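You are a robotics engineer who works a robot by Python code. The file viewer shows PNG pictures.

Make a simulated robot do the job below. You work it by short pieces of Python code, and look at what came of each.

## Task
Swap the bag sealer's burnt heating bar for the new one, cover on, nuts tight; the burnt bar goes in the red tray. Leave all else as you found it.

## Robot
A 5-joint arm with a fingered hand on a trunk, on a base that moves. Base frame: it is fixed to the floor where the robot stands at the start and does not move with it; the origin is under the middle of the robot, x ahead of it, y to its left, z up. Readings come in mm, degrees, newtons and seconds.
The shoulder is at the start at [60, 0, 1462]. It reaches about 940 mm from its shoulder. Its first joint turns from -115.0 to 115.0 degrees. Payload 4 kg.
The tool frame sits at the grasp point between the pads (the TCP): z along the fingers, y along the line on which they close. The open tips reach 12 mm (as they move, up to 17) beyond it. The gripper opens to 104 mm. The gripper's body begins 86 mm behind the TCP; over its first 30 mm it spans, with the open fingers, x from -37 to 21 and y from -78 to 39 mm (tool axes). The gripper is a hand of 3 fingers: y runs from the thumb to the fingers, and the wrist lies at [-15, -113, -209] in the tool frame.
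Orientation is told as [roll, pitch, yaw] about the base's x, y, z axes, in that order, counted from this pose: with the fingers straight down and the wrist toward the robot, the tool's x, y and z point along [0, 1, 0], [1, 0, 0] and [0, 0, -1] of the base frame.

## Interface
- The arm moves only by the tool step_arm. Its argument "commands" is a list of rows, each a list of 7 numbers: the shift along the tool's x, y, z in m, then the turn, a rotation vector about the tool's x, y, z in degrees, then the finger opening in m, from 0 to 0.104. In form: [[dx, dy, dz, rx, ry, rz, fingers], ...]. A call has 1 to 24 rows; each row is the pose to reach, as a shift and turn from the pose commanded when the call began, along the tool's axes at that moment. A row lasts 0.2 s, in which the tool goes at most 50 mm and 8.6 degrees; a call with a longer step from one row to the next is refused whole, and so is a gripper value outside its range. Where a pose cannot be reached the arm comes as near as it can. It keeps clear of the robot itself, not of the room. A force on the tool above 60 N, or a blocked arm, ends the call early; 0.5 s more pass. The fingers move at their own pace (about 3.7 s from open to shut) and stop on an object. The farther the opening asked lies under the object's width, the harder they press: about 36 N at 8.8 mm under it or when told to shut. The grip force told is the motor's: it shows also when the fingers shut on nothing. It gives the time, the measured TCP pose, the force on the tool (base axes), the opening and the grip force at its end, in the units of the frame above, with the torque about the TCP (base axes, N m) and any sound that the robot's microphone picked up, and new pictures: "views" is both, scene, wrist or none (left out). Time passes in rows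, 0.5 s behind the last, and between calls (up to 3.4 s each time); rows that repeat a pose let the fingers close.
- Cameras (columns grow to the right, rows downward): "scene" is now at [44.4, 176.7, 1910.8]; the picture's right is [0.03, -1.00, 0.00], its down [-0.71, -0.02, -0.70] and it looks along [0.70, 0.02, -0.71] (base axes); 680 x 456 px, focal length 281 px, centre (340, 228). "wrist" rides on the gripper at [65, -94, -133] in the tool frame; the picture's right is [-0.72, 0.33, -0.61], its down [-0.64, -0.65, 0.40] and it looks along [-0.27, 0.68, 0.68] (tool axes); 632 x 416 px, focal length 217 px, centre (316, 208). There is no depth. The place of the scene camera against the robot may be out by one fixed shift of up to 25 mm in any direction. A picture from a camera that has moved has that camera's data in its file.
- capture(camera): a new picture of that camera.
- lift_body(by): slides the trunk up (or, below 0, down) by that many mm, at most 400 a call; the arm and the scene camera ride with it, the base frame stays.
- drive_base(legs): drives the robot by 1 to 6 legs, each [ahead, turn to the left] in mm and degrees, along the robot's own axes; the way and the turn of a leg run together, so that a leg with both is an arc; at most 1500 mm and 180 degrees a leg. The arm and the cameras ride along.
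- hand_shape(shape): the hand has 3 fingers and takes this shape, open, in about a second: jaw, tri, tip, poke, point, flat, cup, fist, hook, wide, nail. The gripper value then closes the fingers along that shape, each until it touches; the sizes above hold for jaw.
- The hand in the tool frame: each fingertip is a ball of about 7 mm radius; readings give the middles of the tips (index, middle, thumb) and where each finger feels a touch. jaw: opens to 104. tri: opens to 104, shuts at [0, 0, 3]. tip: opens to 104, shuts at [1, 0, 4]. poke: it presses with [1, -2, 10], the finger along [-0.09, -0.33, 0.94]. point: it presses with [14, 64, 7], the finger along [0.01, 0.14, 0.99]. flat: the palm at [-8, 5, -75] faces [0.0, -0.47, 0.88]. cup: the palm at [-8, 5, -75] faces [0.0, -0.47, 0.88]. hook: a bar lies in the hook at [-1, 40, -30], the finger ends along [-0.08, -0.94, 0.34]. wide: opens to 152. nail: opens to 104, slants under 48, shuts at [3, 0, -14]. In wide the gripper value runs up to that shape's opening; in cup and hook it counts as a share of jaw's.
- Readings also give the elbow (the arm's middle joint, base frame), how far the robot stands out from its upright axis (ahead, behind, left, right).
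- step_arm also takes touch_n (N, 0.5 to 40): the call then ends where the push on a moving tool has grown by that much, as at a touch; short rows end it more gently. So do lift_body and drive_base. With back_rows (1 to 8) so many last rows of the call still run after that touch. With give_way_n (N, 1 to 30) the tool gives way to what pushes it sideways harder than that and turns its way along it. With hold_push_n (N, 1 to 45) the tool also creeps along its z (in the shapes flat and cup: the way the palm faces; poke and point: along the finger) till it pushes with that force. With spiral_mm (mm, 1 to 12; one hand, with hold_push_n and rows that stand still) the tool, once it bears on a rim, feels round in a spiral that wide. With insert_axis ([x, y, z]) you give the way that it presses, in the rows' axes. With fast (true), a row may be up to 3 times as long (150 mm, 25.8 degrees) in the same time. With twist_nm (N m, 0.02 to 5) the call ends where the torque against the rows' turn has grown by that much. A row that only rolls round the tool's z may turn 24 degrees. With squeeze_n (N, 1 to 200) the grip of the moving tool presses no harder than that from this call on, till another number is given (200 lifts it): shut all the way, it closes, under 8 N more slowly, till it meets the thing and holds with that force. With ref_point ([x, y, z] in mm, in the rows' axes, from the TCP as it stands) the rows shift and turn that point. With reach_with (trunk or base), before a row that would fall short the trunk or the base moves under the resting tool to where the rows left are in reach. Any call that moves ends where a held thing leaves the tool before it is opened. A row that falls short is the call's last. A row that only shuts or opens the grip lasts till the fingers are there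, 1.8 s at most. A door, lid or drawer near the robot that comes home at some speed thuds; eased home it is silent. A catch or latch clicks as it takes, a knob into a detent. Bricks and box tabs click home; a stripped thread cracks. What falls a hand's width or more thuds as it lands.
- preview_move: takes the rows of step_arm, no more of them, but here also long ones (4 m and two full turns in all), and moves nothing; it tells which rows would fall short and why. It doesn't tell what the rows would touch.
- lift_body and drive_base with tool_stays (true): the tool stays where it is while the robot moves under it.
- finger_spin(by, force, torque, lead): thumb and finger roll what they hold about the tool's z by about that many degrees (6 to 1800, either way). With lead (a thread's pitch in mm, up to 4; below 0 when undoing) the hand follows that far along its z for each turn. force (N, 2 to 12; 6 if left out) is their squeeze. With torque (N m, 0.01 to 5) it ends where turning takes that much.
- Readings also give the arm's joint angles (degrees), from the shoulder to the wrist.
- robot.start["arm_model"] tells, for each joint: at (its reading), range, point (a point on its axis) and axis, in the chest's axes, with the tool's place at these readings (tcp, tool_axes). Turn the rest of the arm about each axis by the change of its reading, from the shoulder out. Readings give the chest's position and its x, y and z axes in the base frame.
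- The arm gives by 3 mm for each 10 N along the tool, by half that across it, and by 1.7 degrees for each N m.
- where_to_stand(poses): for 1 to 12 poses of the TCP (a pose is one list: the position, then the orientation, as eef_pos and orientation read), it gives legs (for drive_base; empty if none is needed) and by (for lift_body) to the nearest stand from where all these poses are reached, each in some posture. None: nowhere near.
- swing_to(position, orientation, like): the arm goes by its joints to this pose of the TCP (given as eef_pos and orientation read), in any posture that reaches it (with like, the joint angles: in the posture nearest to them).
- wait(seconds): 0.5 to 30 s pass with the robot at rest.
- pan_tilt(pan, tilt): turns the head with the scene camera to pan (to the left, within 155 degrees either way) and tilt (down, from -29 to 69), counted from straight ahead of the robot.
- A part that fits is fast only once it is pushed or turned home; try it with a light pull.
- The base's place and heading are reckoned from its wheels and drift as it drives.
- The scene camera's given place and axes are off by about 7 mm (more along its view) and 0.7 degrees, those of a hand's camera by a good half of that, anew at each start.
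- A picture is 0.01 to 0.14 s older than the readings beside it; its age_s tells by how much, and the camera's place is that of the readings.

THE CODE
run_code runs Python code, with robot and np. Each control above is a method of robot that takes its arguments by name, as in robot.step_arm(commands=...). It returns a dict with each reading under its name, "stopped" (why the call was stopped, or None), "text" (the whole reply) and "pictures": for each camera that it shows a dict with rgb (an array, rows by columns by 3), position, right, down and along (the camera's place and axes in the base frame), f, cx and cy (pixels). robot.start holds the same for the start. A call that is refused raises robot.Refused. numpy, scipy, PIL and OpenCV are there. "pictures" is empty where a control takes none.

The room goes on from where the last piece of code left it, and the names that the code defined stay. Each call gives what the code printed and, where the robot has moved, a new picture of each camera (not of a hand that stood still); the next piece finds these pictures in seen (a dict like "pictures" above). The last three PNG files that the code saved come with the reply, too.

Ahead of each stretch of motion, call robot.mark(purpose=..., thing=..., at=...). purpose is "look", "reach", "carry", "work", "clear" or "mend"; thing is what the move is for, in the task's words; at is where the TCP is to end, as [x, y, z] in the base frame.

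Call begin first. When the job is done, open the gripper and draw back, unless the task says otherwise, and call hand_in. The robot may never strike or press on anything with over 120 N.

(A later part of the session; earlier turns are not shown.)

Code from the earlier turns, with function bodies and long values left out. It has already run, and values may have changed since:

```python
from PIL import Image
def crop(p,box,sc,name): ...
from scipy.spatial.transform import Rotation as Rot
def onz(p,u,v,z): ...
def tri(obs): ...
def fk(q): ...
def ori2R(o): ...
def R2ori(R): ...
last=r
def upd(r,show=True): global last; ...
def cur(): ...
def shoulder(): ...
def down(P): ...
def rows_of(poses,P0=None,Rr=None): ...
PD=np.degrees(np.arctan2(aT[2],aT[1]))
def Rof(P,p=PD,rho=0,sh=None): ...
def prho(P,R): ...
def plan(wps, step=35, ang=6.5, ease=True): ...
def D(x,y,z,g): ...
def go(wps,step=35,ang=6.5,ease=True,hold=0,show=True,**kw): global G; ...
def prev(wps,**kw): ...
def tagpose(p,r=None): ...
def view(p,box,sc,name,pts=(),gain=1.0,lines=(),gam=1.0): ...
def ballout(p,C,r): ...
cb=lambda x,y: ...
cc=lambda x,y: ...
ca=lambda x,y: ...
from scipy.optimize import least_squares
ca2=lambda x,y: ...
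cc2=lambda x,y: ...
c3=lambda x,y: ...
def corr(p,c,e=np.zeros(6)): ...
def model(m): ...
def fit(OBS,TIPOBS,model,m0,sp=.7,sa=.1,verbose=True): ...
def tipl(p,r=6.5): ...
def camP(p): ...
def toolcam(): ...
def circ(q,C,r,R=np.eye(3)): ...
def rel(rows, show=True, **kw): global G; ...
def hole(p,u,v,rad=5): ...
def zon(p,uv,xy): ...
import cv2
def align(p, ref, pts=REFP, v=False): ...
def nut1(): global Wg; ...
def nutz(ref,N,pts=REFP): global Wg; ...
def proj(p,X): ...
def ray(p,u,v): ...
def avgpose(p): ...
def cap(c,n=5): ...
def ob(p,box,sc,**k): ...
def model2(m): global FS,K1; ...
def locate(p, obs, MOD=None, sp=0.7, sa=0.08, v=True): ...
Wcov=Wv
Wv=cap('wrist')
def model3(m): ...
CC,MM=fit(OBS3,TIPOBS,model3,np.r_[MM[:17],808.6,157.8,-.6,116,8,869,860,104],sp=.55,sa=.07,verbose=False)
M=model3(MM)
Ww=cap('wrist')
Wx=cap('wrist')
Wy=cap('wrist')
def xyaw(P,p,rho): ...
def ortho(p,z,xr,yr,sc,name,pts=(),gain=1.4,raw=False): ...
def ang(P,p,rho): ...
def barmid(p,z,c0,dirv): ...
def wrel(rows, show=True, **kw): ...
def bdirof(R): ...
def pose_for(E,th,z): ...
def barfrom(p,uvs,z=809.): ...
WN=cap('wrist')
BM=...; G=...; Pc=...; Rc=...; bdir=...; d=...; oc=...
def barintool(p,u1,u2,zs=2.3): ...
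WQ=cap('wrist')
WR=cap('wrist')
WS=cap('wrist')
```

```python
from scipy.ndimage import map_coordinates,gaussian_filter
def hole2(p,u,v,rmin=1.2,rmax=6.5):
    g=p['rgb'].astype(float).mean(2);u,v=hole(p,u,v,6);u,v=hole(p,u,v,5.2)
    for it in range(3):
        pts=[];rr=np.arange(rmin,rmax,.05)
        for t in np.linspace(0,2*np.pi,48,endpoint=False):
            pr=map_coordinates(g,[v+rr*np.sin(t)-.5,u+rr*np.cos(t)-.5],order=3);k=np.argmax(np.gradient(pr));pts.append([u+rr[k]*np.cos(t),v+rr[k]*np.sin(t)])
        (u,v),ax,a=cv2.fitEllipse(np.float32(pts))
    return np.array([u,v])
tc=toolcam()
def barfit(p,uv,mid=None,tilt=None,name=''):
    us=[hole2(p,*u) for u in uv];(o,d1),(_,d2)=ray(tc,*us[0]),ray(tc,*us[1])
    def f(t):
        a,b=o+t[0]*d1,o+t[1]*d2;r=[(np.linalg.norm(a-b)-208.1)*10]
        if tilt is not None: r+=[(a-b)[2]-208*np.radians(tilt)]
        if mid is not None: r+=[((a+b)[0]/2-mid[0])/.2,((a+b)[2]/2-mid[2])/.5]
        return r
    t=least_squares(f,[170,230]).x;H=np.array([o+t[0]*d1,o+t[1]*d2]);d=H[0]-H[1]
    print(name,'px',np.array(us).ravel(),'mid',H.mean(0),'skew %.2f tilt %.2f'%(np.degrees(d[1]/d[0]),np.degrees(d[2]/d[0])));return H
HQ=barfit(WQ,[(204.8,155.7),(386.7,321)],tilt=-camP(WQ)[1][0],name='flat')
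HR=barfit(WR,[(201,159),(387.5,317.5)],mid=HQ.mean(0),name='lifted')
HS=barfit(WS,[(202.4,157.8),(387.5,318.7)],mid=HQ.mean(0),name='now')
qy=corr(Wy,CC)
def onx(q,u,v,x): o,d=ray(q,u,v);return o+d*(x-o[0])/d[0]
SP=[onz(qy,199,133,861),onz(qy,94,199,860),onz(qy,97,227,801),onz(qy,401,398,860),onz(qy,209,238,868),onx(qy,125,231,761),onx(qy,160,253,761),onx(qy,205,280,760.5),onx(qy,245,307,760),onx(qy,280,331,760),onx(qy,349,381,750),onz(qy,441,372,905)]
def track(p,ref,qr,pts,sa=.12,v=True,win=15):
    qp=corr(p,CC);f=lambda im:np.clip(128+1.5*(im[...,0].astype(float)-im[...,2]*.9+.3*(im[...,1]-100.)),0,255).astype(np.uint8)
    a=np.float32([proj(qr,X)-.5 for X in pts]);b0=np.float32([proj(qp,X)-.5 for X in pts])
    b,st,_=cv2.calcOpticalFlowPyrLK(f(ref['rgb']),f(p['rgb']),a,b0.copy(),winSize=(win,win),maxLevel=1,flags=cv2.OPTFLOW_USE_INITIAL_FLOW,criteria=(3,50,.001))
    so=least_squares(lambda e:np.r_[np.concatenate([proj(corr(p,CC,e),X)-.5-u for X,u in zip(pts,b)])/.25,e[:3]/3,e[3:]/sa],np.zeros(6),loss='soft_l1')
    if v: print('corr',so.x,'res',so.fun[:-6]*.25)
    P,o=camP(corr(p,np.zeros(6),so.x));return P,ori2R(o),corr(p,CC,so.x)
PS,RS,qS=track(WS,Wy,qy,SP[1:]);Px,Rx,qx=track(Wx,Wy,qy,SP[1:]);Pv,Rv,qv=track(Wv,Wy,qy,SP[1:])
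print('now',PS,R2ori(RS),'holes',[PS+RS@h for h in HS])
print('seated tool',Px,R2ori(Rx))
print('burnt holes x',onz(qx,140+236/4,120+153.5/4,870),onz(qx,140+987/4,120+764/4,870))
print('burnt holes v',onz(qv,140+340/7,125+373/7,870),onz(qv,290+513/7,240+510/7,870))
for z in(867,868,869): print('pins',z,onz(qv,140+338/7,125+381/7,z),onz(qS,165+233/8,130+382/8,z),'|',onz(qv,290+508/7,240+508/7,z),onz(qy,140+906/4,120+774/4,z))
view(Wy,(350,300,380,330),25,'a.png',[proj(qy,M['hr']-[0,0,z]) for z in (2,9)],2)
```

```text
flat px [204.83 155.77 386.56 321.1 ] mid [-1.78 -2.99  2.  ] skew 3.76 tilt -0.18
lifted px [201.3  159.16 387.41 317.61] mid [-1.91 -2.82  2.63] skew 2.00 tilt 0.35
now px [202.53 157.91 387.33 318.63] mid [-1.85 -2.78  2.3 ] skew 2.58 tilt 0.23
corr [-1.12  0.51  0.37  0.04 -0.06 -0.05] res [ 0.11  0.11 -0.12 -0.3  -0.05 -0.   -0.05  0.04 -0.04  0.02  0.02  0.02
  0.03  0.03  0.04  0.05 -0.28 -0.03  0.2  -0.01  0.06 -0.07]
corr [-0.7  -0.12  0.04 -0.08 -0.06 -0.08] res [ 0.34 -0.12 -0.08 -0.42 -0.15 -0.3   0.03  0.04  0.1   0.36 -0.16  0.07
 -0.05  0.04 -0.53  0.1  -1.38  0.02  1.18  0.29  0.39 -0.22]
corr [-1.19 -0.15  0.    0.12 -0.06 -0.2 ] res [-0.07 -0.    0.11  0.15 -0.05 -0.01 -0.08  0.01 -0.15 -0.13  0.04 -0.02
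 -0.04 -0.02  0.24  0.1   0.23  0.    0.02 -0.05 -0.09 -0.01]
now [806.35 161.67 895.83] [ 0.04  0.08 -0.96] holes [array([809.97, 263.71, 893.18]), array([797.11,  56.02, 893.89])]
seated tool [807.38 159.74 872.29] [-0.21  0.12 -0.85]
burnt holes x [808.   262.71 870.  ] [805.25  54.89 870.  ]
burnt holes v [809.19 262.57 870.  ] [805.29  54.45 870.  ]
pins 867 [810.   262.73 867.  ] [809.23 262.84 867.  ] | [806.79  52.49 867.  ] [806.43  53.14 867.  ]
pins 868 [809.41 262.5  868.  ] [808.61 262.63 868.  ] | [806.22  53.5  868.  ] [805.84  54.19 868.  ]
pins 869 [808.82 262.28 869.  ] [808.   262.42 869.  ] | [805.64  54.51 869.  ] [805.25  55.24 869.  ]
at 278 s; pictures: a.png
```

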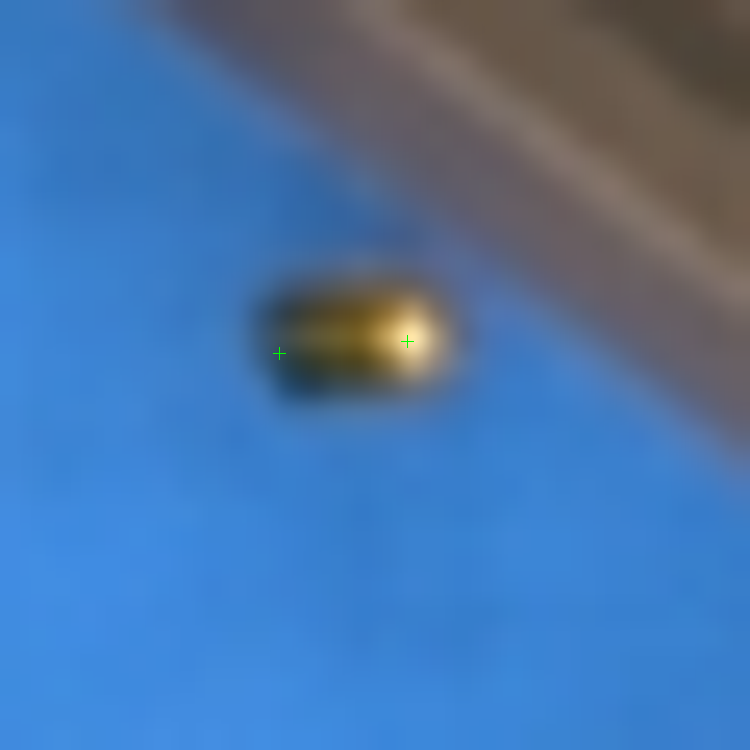

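```python
PINS=np.array([[808.7,262.6,868],[805.8,54.3,868]])
def solve_pose(Pt,Rt,Ht,target,zleft,p=None):
    # change of (x,y,z,pitch,roll) that brings the tool-frame points Ht over target, the first at height zleft
    P,R=cur();p0,r0=prho(P,R);p=p0 if p is None else p
    def pts(v):
        dR=Rof(P+v[:3],p,r0+v[3])@Rof(P,p0,r0).T
        return np.array([Pt+v[:3]+dR@Rt@h for h in Ht])
    so=least_squares(lambda v:np.r_[(pts(v)-target)[:,:2].ravel(),pts(v)[0,2]-zleft],np.zeros(4))
    print('now',pts(np.zeros(4)).ravel(),'move',so.x,'->',pts(so.x).ravel());return [*(P+so.x[:3]),p,r0+so.x[3]]
def fine(w,g,n=4,hold=0,show=True,**kw):
    global G
    P,R=cur();a=np.r_[P,prho(P,R)];b=np.array(w[:5]);out=[]
    for u in np.arange(1,n+1)/n: c=a+(b-a)*u;out.append((c[:3],Rof(c[:3],c[3],c[4]),g))
    r=robot.step_arm(commands=rows_of(out+[out[-1]]*hold,P,Rof(P,a[3],a[4])),**kw);G=g;return upd(r,show)
w=solve_pose(PS,RS,HS+[0,0,8.5],PINS,872)
fine(w,0,4)
WT=cap('wrist');PT_,RT,qT=track(WT,Wy,qy,SP[1:]);PT2,RT2,qT2=track(WT,Wx,qx,SP[1:]);print(PT_,R2ori(RT),PT2,R2ori(RT2))
HT=barfit(WT,[(202.4,157.8),(387.5,318.7)],mid=HQ.mean(0),name='now');print([PT_+RT@(h+[0,0,8.5]) for h in HT])
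view(WT,(140,120,440,350),4,'b.png',[proj(qT,X) for X in PINS],1.3)
```

```text
now [809.96 263.72 884.68 797.09  56.03 885.39] move [ 3.63 -0.92 -9.13 -3.31] -> [808.7  262.41 872.   805.8   54.49 879.95]
{'time': 278.8, 'stopped': None, 'eef_pos': [811.3, 160.4, 885.1], 'orientation': [-2.0, 0.3, 1.9], 'contact_force': [-0.1, -0.2, -1.8], 'torque': [0.01, -0.01, 0.03], 'opening': 8.9, 'grasp_force': 12.3, 'fingertips': [[6.3, 10.9, 5.0], [-11.2, 10.8, 3.8], [-0.8, -15.2, 3.1]], 'joint angles': [1.2, 60.6, 0.0, 73.5, 0.0, 9.2, -3.3], 'chest position': [44.4, 157.3, 1183.1]}
  > touch: [[6.1, 6.5, 4.6], [-11.0, 6.3, 4.6], [-0.2, -9.5, 3.7]]
  > joints allow a turn about the tool's z of: [0.0, 0.0]
corr [-0.82  0.34  0.42 -0.09 -0.16  0.08] res [ 0.21 -0.3  -0.01 -0.61 -0.2  -0.08 -0.07  0.07 -0.02  0.17 -0.04  0.1
  0.15  0.11 -0.18  0.1  -0.61  0.02  1.1   0.39  0.08 -0.31]
corr [-1.11  0.11  0.6   0.   -0.14  0.14] res [-0.03 -0.07  0.03 -0.1  -0.08  0.25 -0.17 -0.03 -0.06 -0.03  0.02  0.08
  0.09  0.09  0.19 -0.    0.49 -0.01  0.04  0.12 -0.42 -0.21]
[809.97 160.7  886.37] [-1.91  0.44  1.79] [809.89 160.64 886.62] [-1.85  0.35  1.8 ]
now px [202.56 157.91 387.35 318.63] mid [-1.85 -2.75  2.31] skew 2.59 tilt 0.25
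[array([808.63, 262.36, 871.7 ]), array([805.77,  54.45, 879.6 ])]
at 279 s; pictures: scene, wrist, b.png
```

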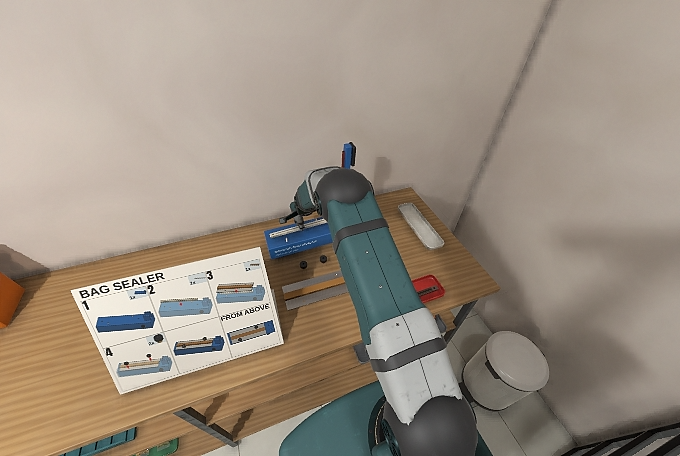

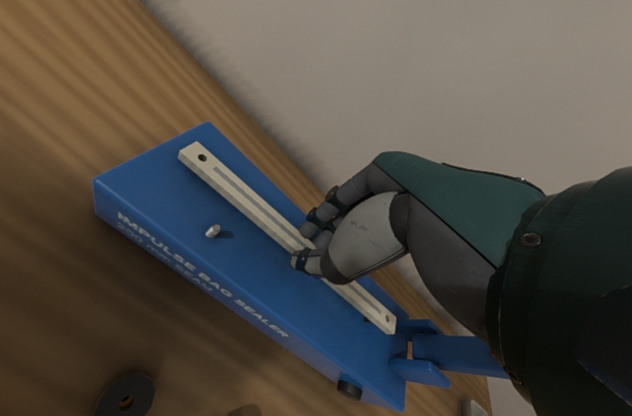

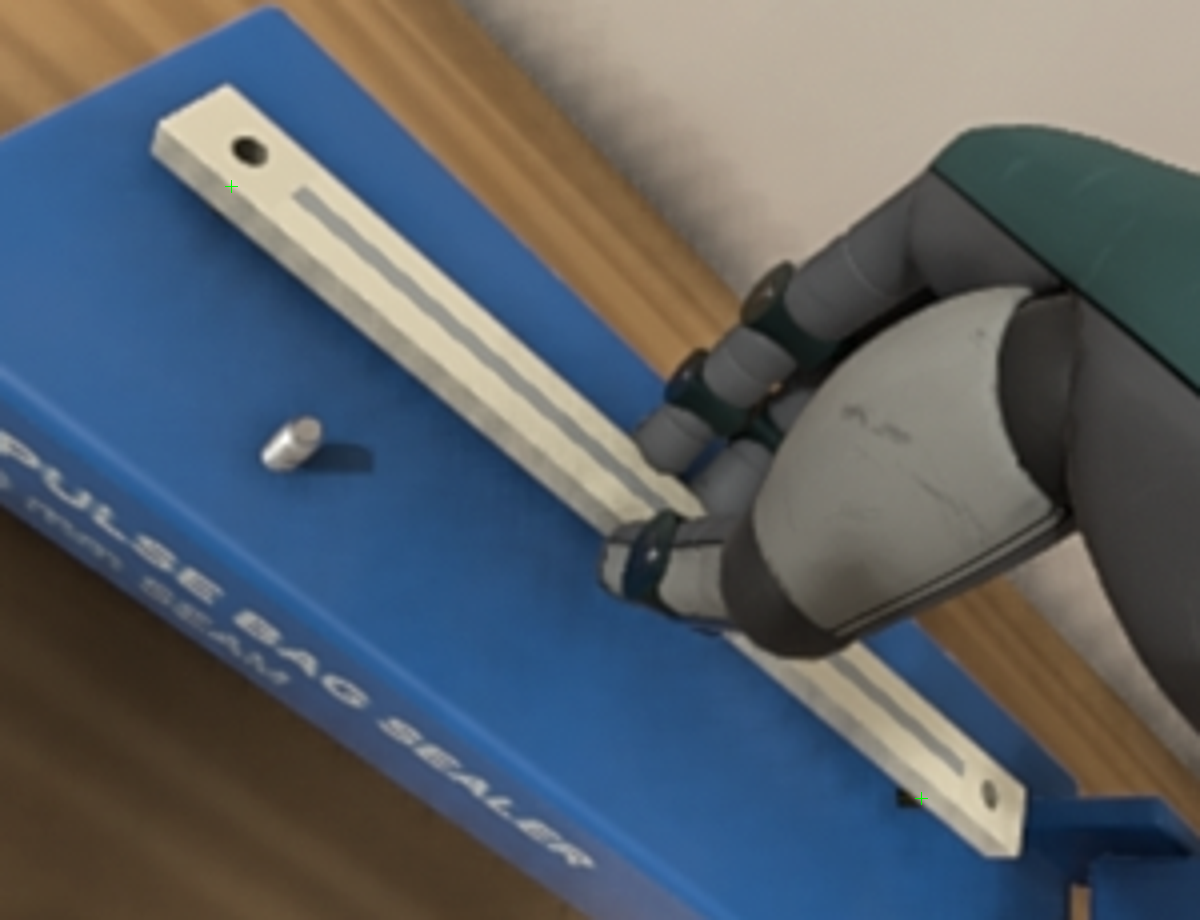

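```python
def barstate(name='b.png'):
    global WT,PT_,RT,qT,HT
    WT=cap('wrist');PT_,RT,qT=track(WT,Wx,qx,SP[1:],v=False);print('tool',PT_,R2ori(RT))
    try:
        HT=barfit(WT,[proj(tc,h) for h in HT],mid=HQ.mean(0),name='now');print([PT_+RT@(h+[0,0,8.5]) for h in HT])
    except Exception as e: print(e)
    view(WT,(140,120,440,350),4,name,[proj(qT,X) for X in PINS],1.3)
robot.mark(purpose="work",thing="new heating bar",at=[811,160,872])
wrel([[0,.15,-z,0] for z in np.arange(1.5,11,1.5)],touch_n=2.5)
barstate()
```

```text
{'time': 280.7, 'stopped': "stopped in row 7: the force on the tool changed by as much as was asked; the commanded pose now lies on the row's line, as far along as the tool got", 'eef_pos': [810.1, 160.6, 878.8], 'orientation': [-2.0, 0.3, 1.9], 'contact_force': [0.1, -1.3, 1.8], 'torque': [0.02, 0.03, -0.02], 'opening': 9.0, 'grasp_force': 11.7, 'fingertips': [[6.3, 10.9, 5.0], [-11.2, 10.8, 3.8], [-0.8, -15.2, 3.1]], 'joint angles': [1.2, 61.4, 0.0, 73.3, 0.0, 8.5, -3.3], 'chest position': [44.1, 157.1, 1183.1]}
  > touch: [[5.4, 7.0, 5.2], [-10.9, 6.4, 4.2], [-0.5, -9.5, 3.7]]
  > joints allow a turn about the tool's z of: [0.0, 0.0]
  > stopped in row 7: the force on the tool changed by as much as was asked; the commanded pose now lies on the row's line, as far along as the tool got
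tool [809.45 160.81 879.74] [-1.87  0.39  1.87]
now px [204.79 154.2  407.61 330.01] mid [ -0.3   -7.53 -10.17] skew 6.58 tilt 6.17
[array([810.33, 263.21, 866.94]), array([793.56,  57.42, 896.  ])]
at 281 s; pictures: scene, wrist, b.png
```

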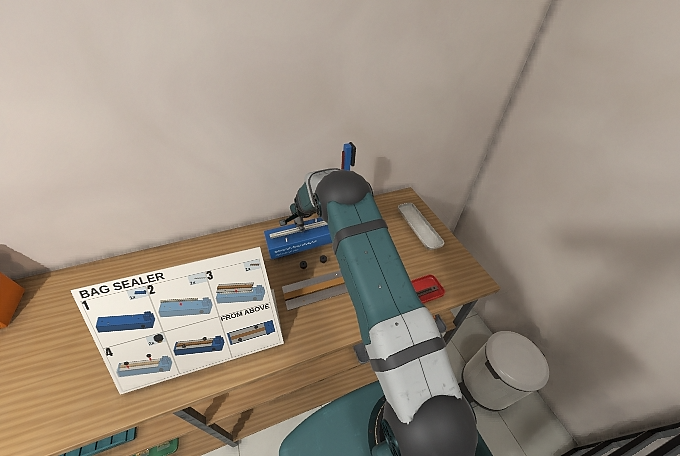

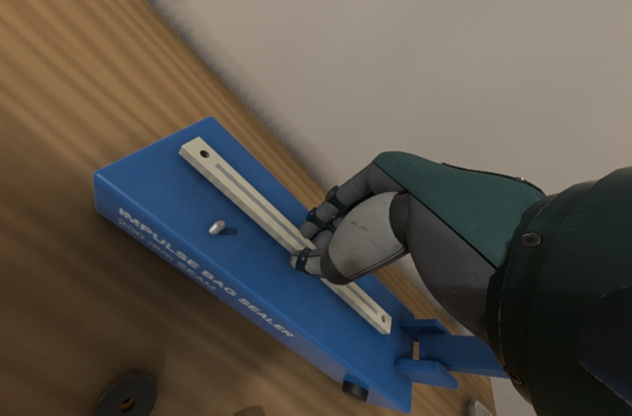

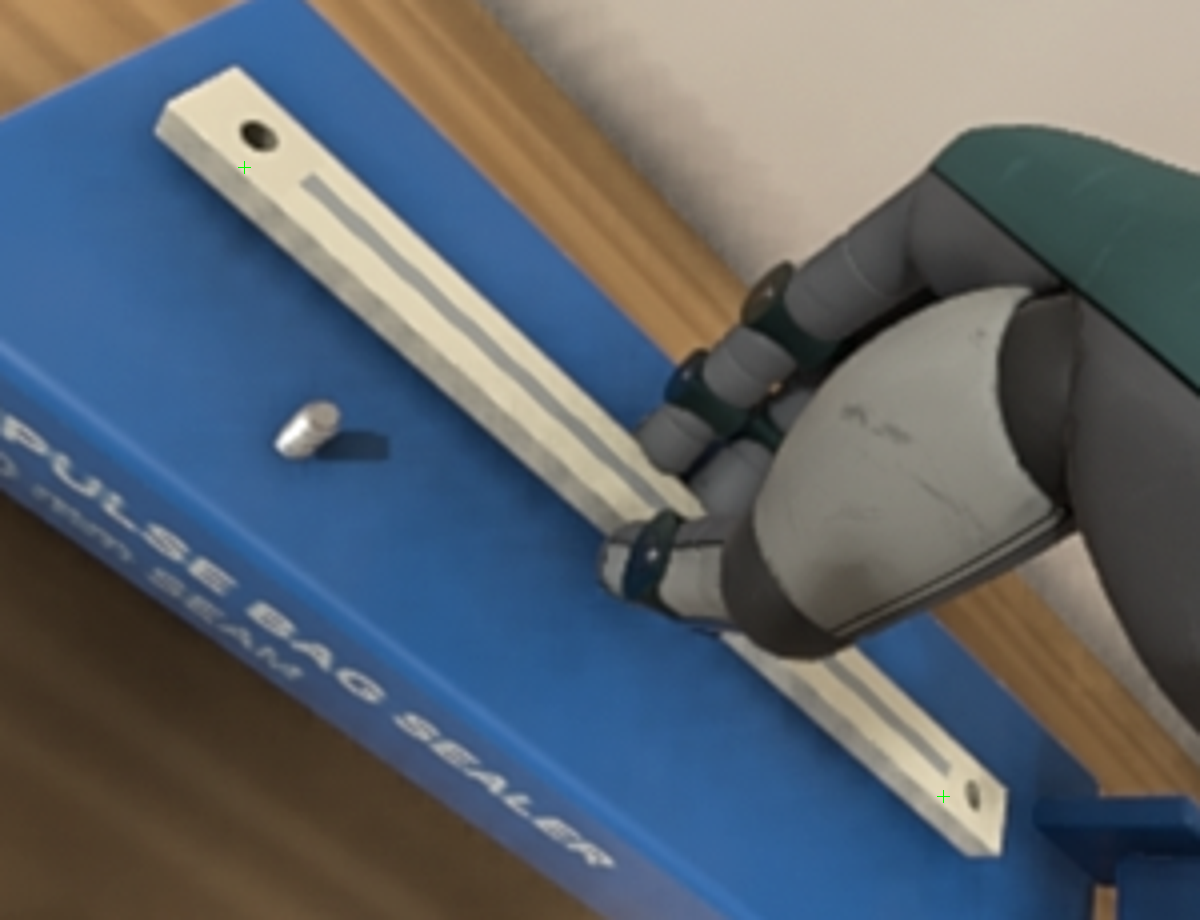

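```python
HT=barfit(WT,[(204.8,154.2),(383.4,318.8)],mid=HQ.mean(0),name='now');print([PT_+RT@(h+[0,0,8.5]) for h in HT])
def pinl(q):
    return [circ(q,X+[0,0,z],r) for X in PINS for z,r in((9,3),)]
view(WT,(175,130,235,185),16,'a.png',[],1.5,pinl(qT));view(WT,(355,295,405,345),16,'b.png',[],1.5,pinl(qT))
view(WS,(185,170,205,190),40,'c.png',[],2.5,[circ(qS,PINS[0]+[0,0,z],r) for z,r in((0,1.7),(-7,2.5))])
```

```text
now px [204.79 154.2  383.21 318.65] mid [-1.88 -2.45  2.45] skew 2.65 tilt -2.26
[array([808.42, 262.52, 869.54]), array([805.59,  54.46, 868.21])]
at 281 s; pictures: a.png, b.png, c.png
```

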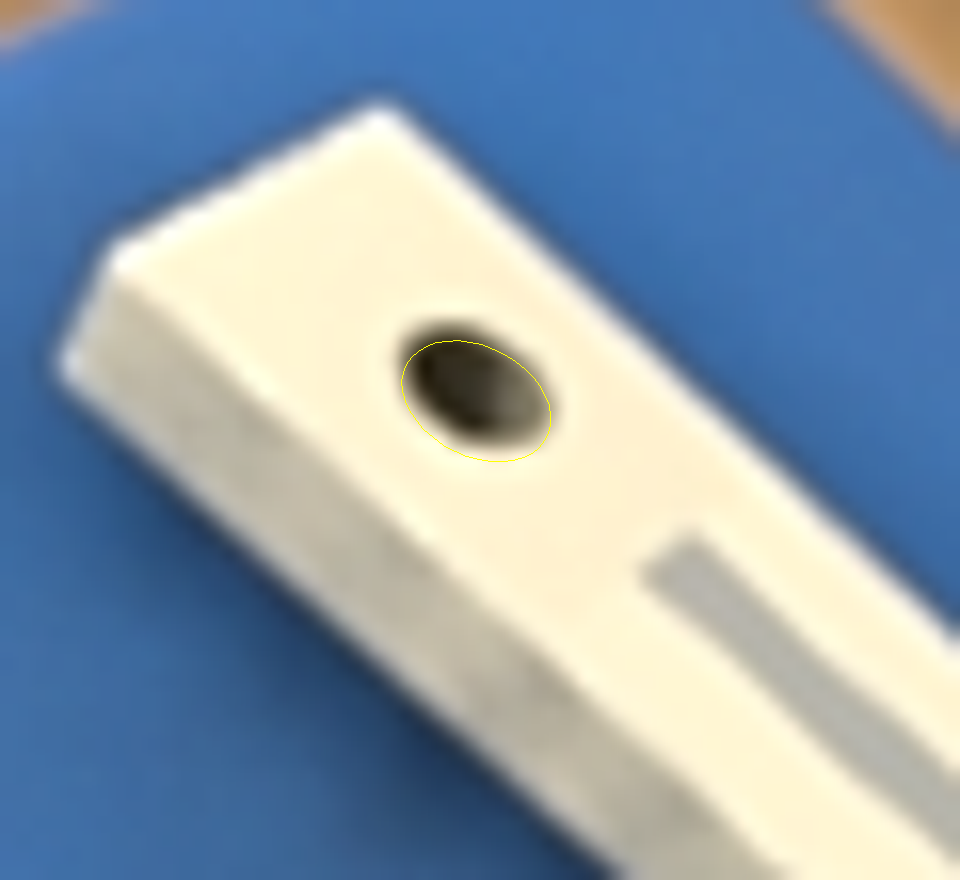

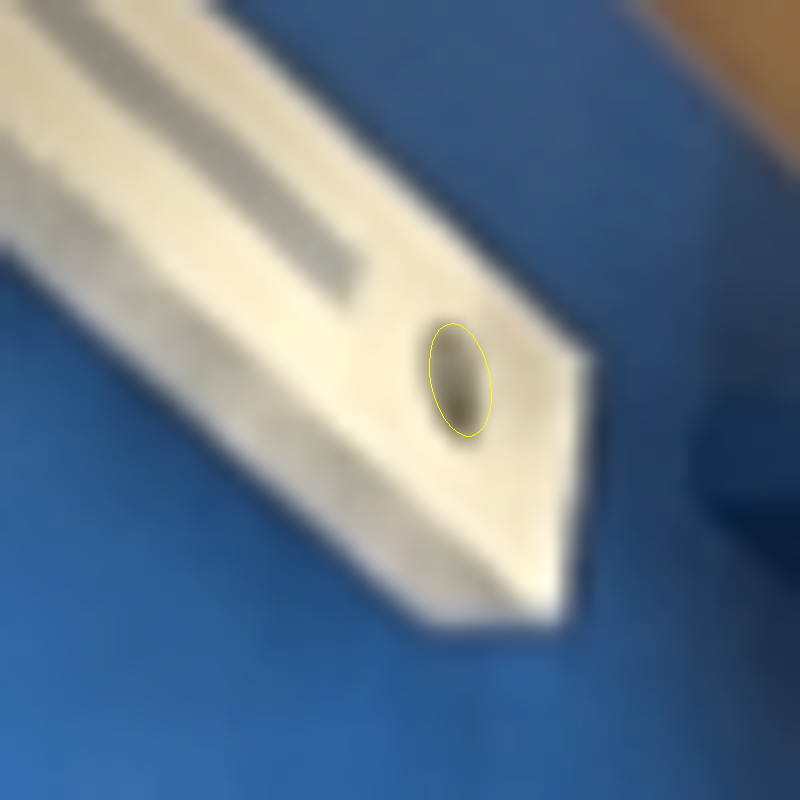

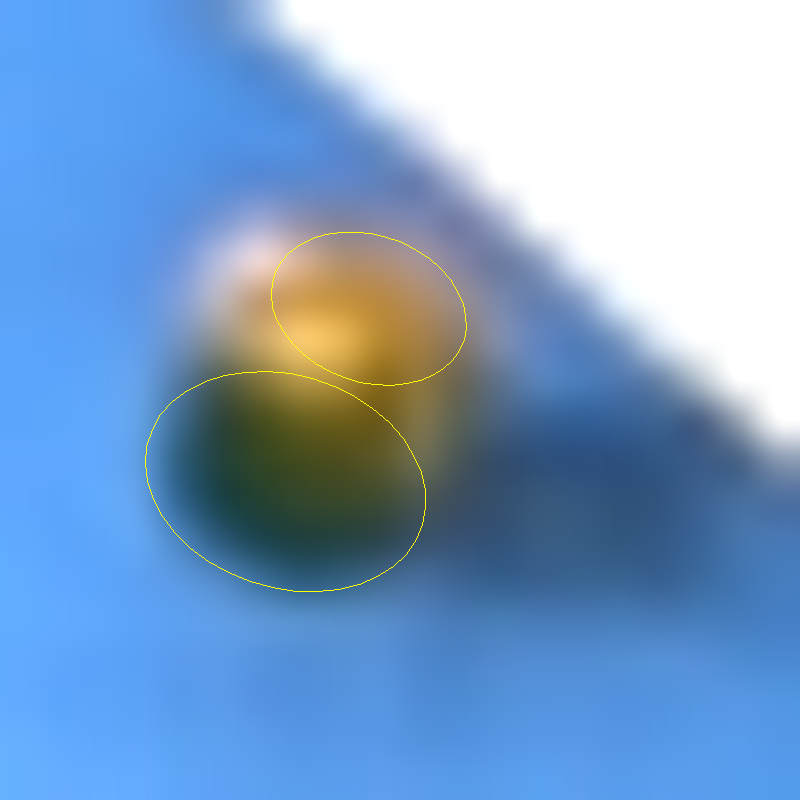

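```python
dn=list(cur()[1].T@[0,0,-1.])
r=upd(robot.step_arm(commands=[[0,0,0,0,0,0,0]]*6,hold_push_n=8,spiral_mm=2,insert_axis=dn))
barstate()
```

```text
{'time': 298.2, 'stopped': None, 'eef_pos': [810.8, 161.4, 872.3], 'orientation': [-1.9, 0.1, 1.8], 'contact_force': [-2.5, -4.1, 5.7], 'torque': [0.0, 0.02, 0.02], 'opening': 9.3, 'grasp_force': 12.5, 'fingertips': [[6.1, 9.7, 4.2], [-11.5, 10.4, 3.9], [0.1, -16.1, 2.8]], 'joint angles': [1.1, 62.5, 0.0, 72.6, 0.0, 8.1, -3.2], 'chest position': [43.9, 156.9, 1182.0]}
  > mean force: [0.09, -1.77, 4.08]
  > touch: [[6.6, 6.9, 5.9], [-11.4, 4.9, 4.0], [0.4, -10.9, 4.0]]
  > joints allow a turn about the tool's z of: [0.0, 0.0]
  > the tool went since the first touch: [0.1, 0.3, -0.3]
tool [810.12 161.2  872.85] [-1.84  0.22  1.87]
now px [203.69 155.97 383.74 319.31] mid [-1.99 -3.05  2.93] skew 2.64 tilt -1.67
[array([808.5 , 262.76, 861.17]), array([805.71,  54.72, 861.83])]
at 298 s; pictures: scene, wrist, b.png
```

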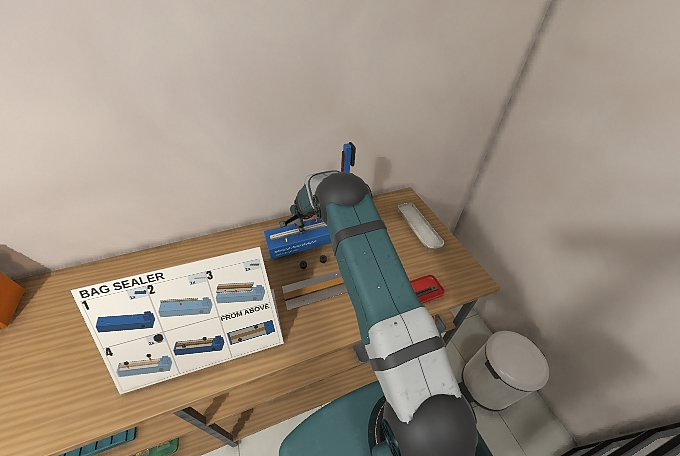

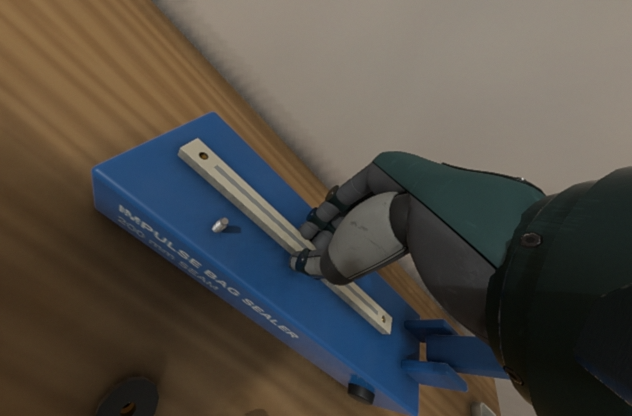

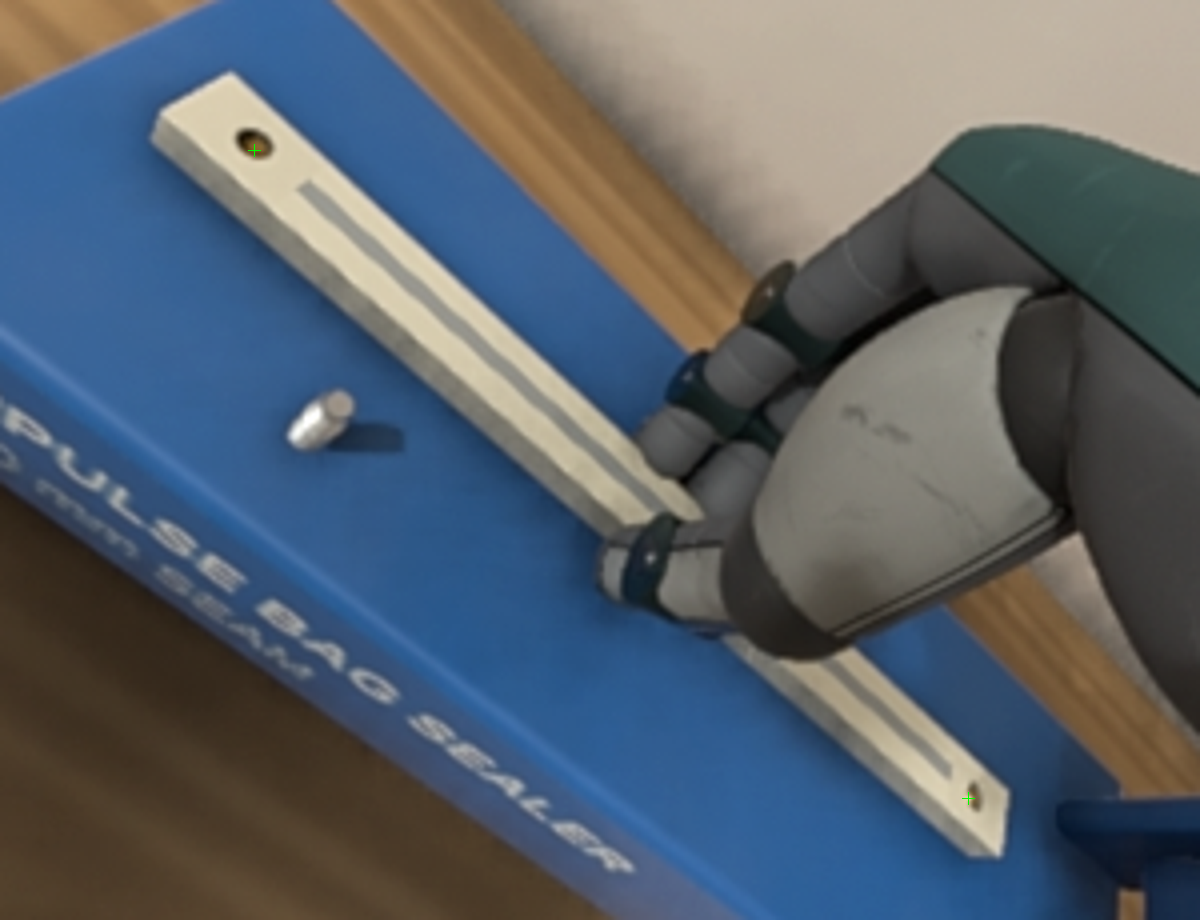

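```python
robot.mark(purpose="clear",thing="new heating bar",at=[809,160,890])
wrel([[-.5,-1,1,18],[-.5,-1,1,30],[-.5,-1,1,30]],show=False)
P=cur()[0]
fine([P[0]-1,P[1],P[2]+16,PD,0],30,3)
WU=cap('wrist');PU,RU,qU=track(WU,Wx,qx,SP[1:]);print(PU,R2ori(RU))
def zoomat(p,q,X,r=14,sc=18,gain=1.5):
    c=proj(q,X);A=np.float32([[1/sc,0,c[0]-r-.5],[0,1/sc,c[1]-r-.5]])
    a=cv2.warpAffine(p['rgb'],A,(2*r*sc,2*r*sc),flags=cv2.INTER_CUBIC|cv2.WARP_INVERSE_MAP);a=np.clip(a*gain,0,255).astype(np.uint8)
    cv2.drawMarker(a,(r*sc,r*sc),(0,255,0),cv2.MARKER_CROSS,10);return a
Pw,Rw,qw=track(Ww,Wx,qx,SP[1:],v=False)
Image.fromarray(np.vstack([np.hstack([zoomat(p,q,X+[0,0,2],r=22,sc=9) for p,q in((Wv,qv),(Ww,qw),(WU,qU))]) for X in PINS])).save('a.png')
```

```text
{'time': 300.4, 'stopped': 'stopped in row 2: the held thing left the tool; the commanded pose is now the measured one', 'eef_pos': [810.5, 161.5, 877.7], 'orientation': [-1.5, 0.0, 0.9], 'contact_force': [0.2, -0.2, 0.0], 'torque': [-0.01, -0.02, 0.0], 'opening': 27.9, 'grasp_force': 0.0, 'fingertips': [[5.6, 22.0, 3.7], [-10.7, 22.3, 4.1], [-0.3, -24.2, 2.9]], 'joint angles': [1.2, 61.6, 0.0, 73.5, 0.0, 7.8, -2.2], 'chest position': [43.3, 157.1, 1182.4]}
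  > joints allow a turn about the tool's z of: [0.0, 0.0]
  > stopped in row 2: the held thing left the tool; the commanded pose is now the measured one
corr [-0.16 -1.    0.16  0.03 -0.13  0.04] res [ 0.04 -0.09 -0.05 -0.13 -0.1  -0.02 -0.11  0.1   0.02  0.07 -0.05  0.01
  0.09  0.04  0.01 -0.03  0.09 -0.02  0.3   0.13 -0.14 -0.04]
[809.45 160.72 877.  ] [-1.35  0.1   0.95]
at 300 s; pictures: scene, wrist, a.png
```

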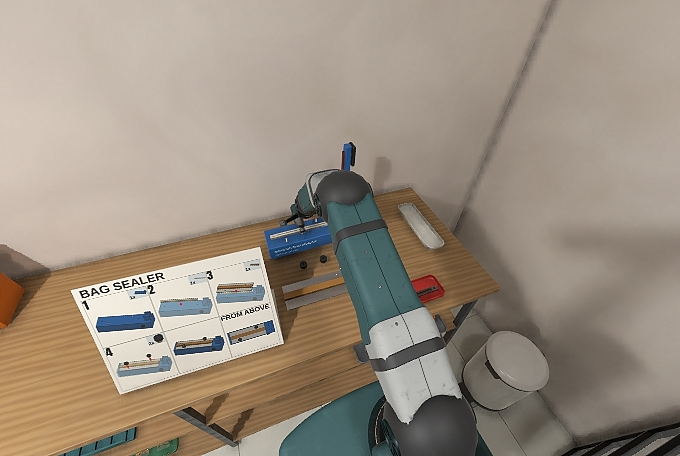

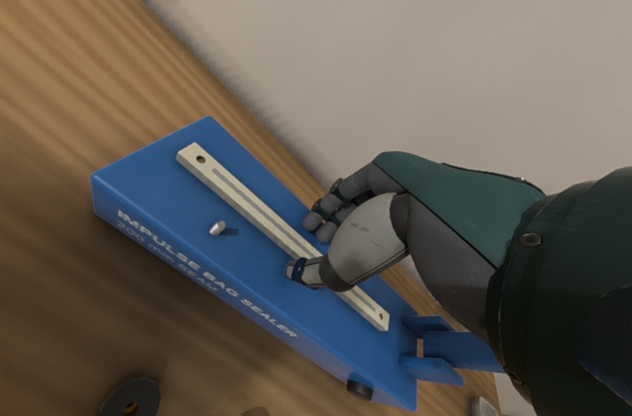

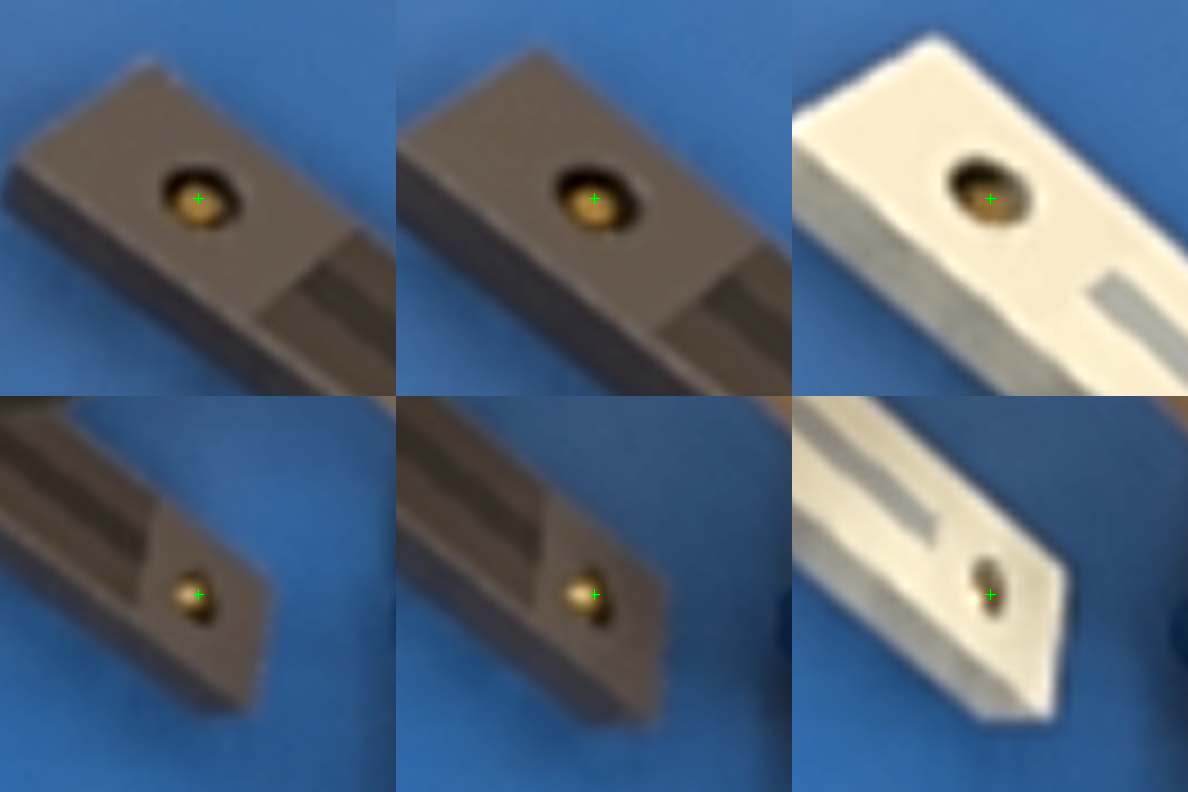

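```python
robot.mark(purpose="work",thing="new heating bar",at=[802,161,880])
P=cur()[0];o=P-PU
out=[(np.array([808,161,885])+o,0,26),(np.array([804,161,887])+o,0,14),(np.array([801,161,886])+o,0,0),(np.array([801,161,885])+o,0,0)]
out=[(T,Rof(T),g) for T,_,g in out]
upd(robot.step_arm(commands=rows_of(out+[out[-1]]),squeeze_n=20));G=0
upd(robot.step_arm(commands=[[0,0,0,0,0,0,0]]*7,hold_push_n=16))
WV=cap('wrist');PV,RV,qV=track(WV,Wx,qx,SP[1:]);print(PV,R2ori(RV))
Image.fromarray(np.vstack([np.hstack([zoomat(p,q,X+[0,0,2],r=22,sc=9) for p,q in((Ww,qw),(WU,qU),(WV,qV))]) for X in PINS])).save('a.png')
```

```text
{'time': 301.9, 'stopped': None, 'eef_pos': [801.8, 161.7, 885.0], 'orientation': [0.0, -0.1, -0.9], 'contact_force': [0.4, 0.4, 1.0], 'torque': [0.02, 0.0, 0.01], 'opening': 0.1, 'grasp_force': 14.7, 'fingertips': [[6.7, 5.5, 4.9], [-11.4, 4.6, 4.4], [0.0, -7.6, 2.3]], 'joint angles': [1.3, 59.4, 0.0, 76.6, 0.0, 6.9, 0.0], 'chest position': [43.5, 157.1, 1182.4]}
  > joints allow a turn about the tool's z of: [0.0, 0.0]
{'time': 303.6, 'stopped': None, 'eef_pos': [804.6, 160.2, 879.4], 'orientation': [0.0, -0.8, -1.2], 'contact_force': [1.5, -2.3, 15.5], 'torque': [0.08, -0.07, 0.01], 'opening': 0.1, 'grasp_force': 3.5, 'fingertips': [[6.8, -0.1, 3.4], [-10.5, 1.6, 2.2], [-1.4, -9.4, 1.7]], 'joint angles': [1.3, 60.5, 0.0, 75.9, 0.0, 5.8, 0.1], 'chest position': [43.0, 157.6, 1183.4]}
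  > mean force: [0.86, -1.4, 11.51]
  > touch: [[5.0, 3.2, 9.3], [-7.5, -2.0, 8.0], -]
  > joints allow a turn about the tool's z of: [0.0, 0.0]
corr [-0.87 -0.14  0.56 -0.01 -0.15 -0.12] res [ 0.28 -0.1   0.01 -0.    0.05  0.04 -0.   -0.08 -0.26 -0.05 -0.06  0.15
 -0.05  0.07 -0.02  0.18  0.16  0.4  -0.18 -0.56  0.05 -0.13]
[803.64 160.78 879.18] [ 0.04 -0.66 -1.02]
at 304 s; pictures: scene, wrist, a.png
```

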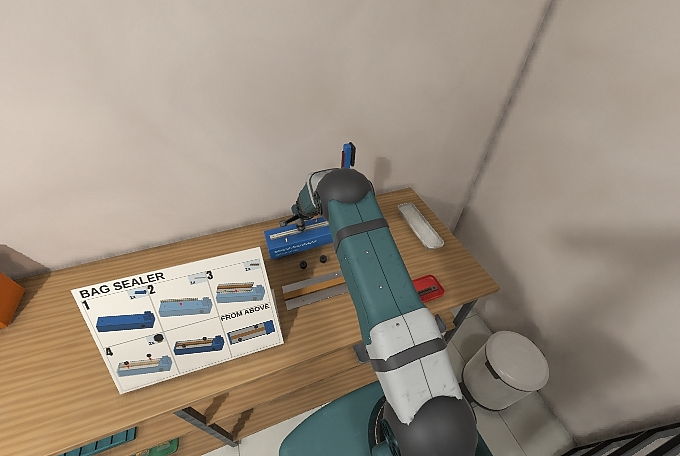

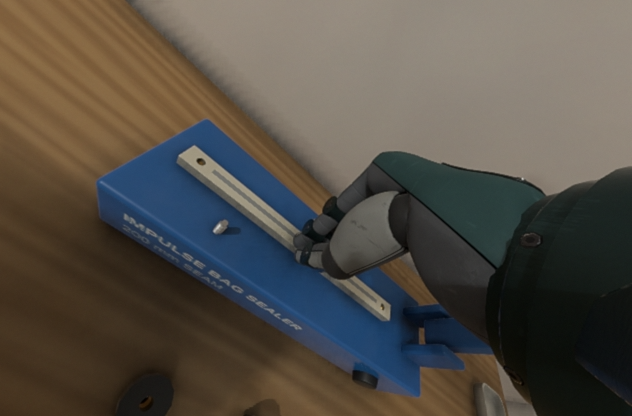

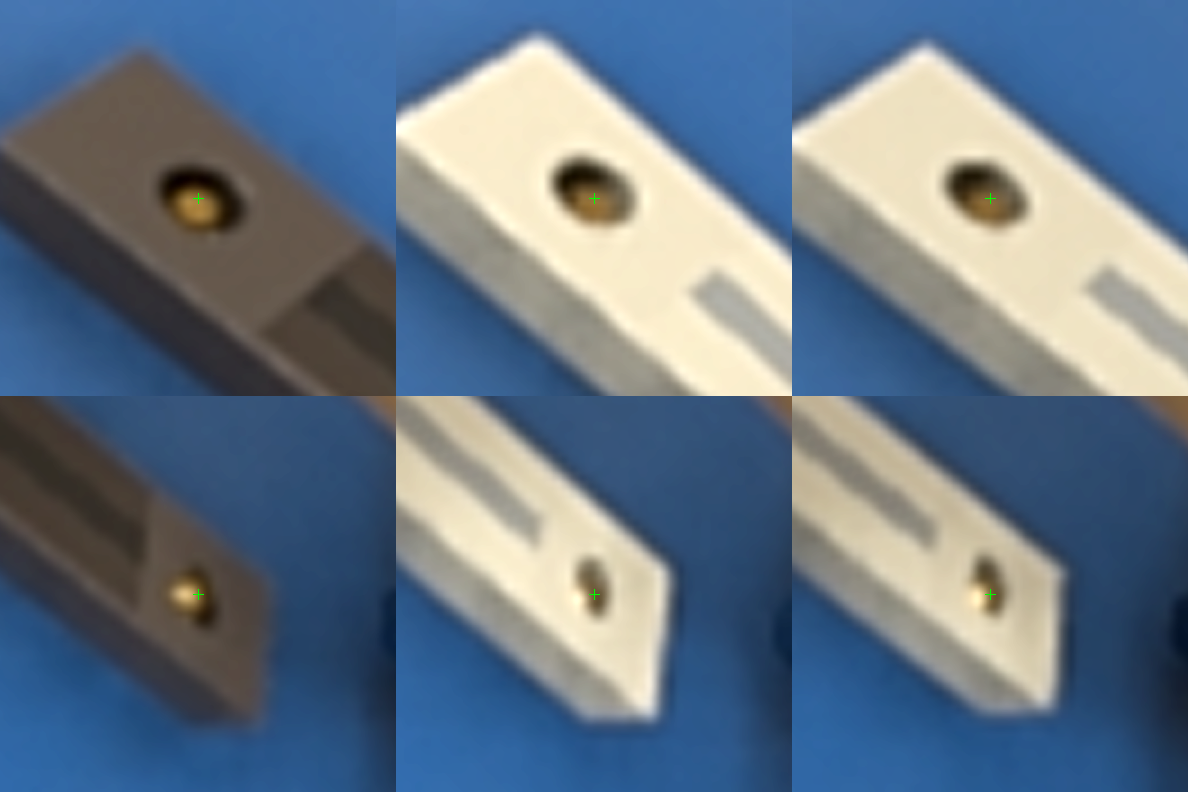

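```python
qc=corr(Wcov,CC)
oc_=ob(Wcov,(140,125),7,cbl=(509,99),rbl=(339,174),rfl=(172,280),h1=(478,783))+ob(Wcov,(290,240),7,cfr=(507,908),cbr=(604,307),rfr=(606,645),rbr=(626,493))+[('cfl',Wcov,120.3,200.5)]
CM=model2(np.r_[0,0,0,0,MM[4:17]])
def coverfit(q,obs,x0,Rb=np.eye(3),flat=False):
    def f(v):
        R=Rb@Rot.from_euler('xyz',v[3:],degrees=True).as_matrix()
        return np.r_[np.concatenate([proj(q,v[:3]+R@CM[o[0]])-o[2:4] for o in obs]),v[3:5]*(3 if flat else 0)]
    so=least_squares(f,x0);print('cover',so.x,'rms',np.sqrt(np.mean(so.fun**2)));return so.x
cv_=coverfit(qc,oc_,[581,162,803,0,0,-2],flat=True)
robot.mark(purpose="reach",thing="cover",at=[cv_[0],cv_[1]+1.5,814])
r=go([D(802,161,898,8),D(770,161,912,20),D(640,163,885,36),D(cv_[0]+1,cv_[1]+1.5,832,36)],step=32)
if r['stopped']: go([D(770,161,912,20),D(640,163,885,36),D(cv_[0]+1,cv_[1]+1.5,832,36)],step=32)
WW=cap('wrist');q=corr(WW,CC);Rz=Rot.from_euler('z',cv_[5],degrees=True).as_matrix()
view(WW,(100,105,420,390),4,'a.png',[proj(q,cv_[:3]+Rz@CM[o[0]]) for o in oc_],1.6);print(camP(WW))
```

```text
cover [584.45 161.85 801.26   0.08  -0.07  -1.82] rms 0.2744278794160291
{'time': 306.4, 'stopped': None, 'eef_pos': [582.0, 163.1, 824.4], 'orientation': [-0.2, 0.7, -1.0], 'contact_force': [-0.7, -0.8, 0.7], 'torque': [-0.03, 0.02, -0.01], 'opening': 36.7, 'grasp_force': 0.1, 'fingertips': [[5.9, 24.8, 4.6], [-10.9, 25.6, 4.3], [-1.7, -25.8, 2.0]], 'joint angles': [1.5, 48.1, 0.0, 123.4, 0.0, -27.8, -0.3], 'chest position': [43.4, 156.4, 1182.6]}
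  > joints allow a turn about the tool's z of: [0.0, 0.0]
(array([582.02, 162.77, 825.29]), array([-0.2 ,  0.65, -0.98]))
at 306 s; pictures: scene, wrist, a.png
```

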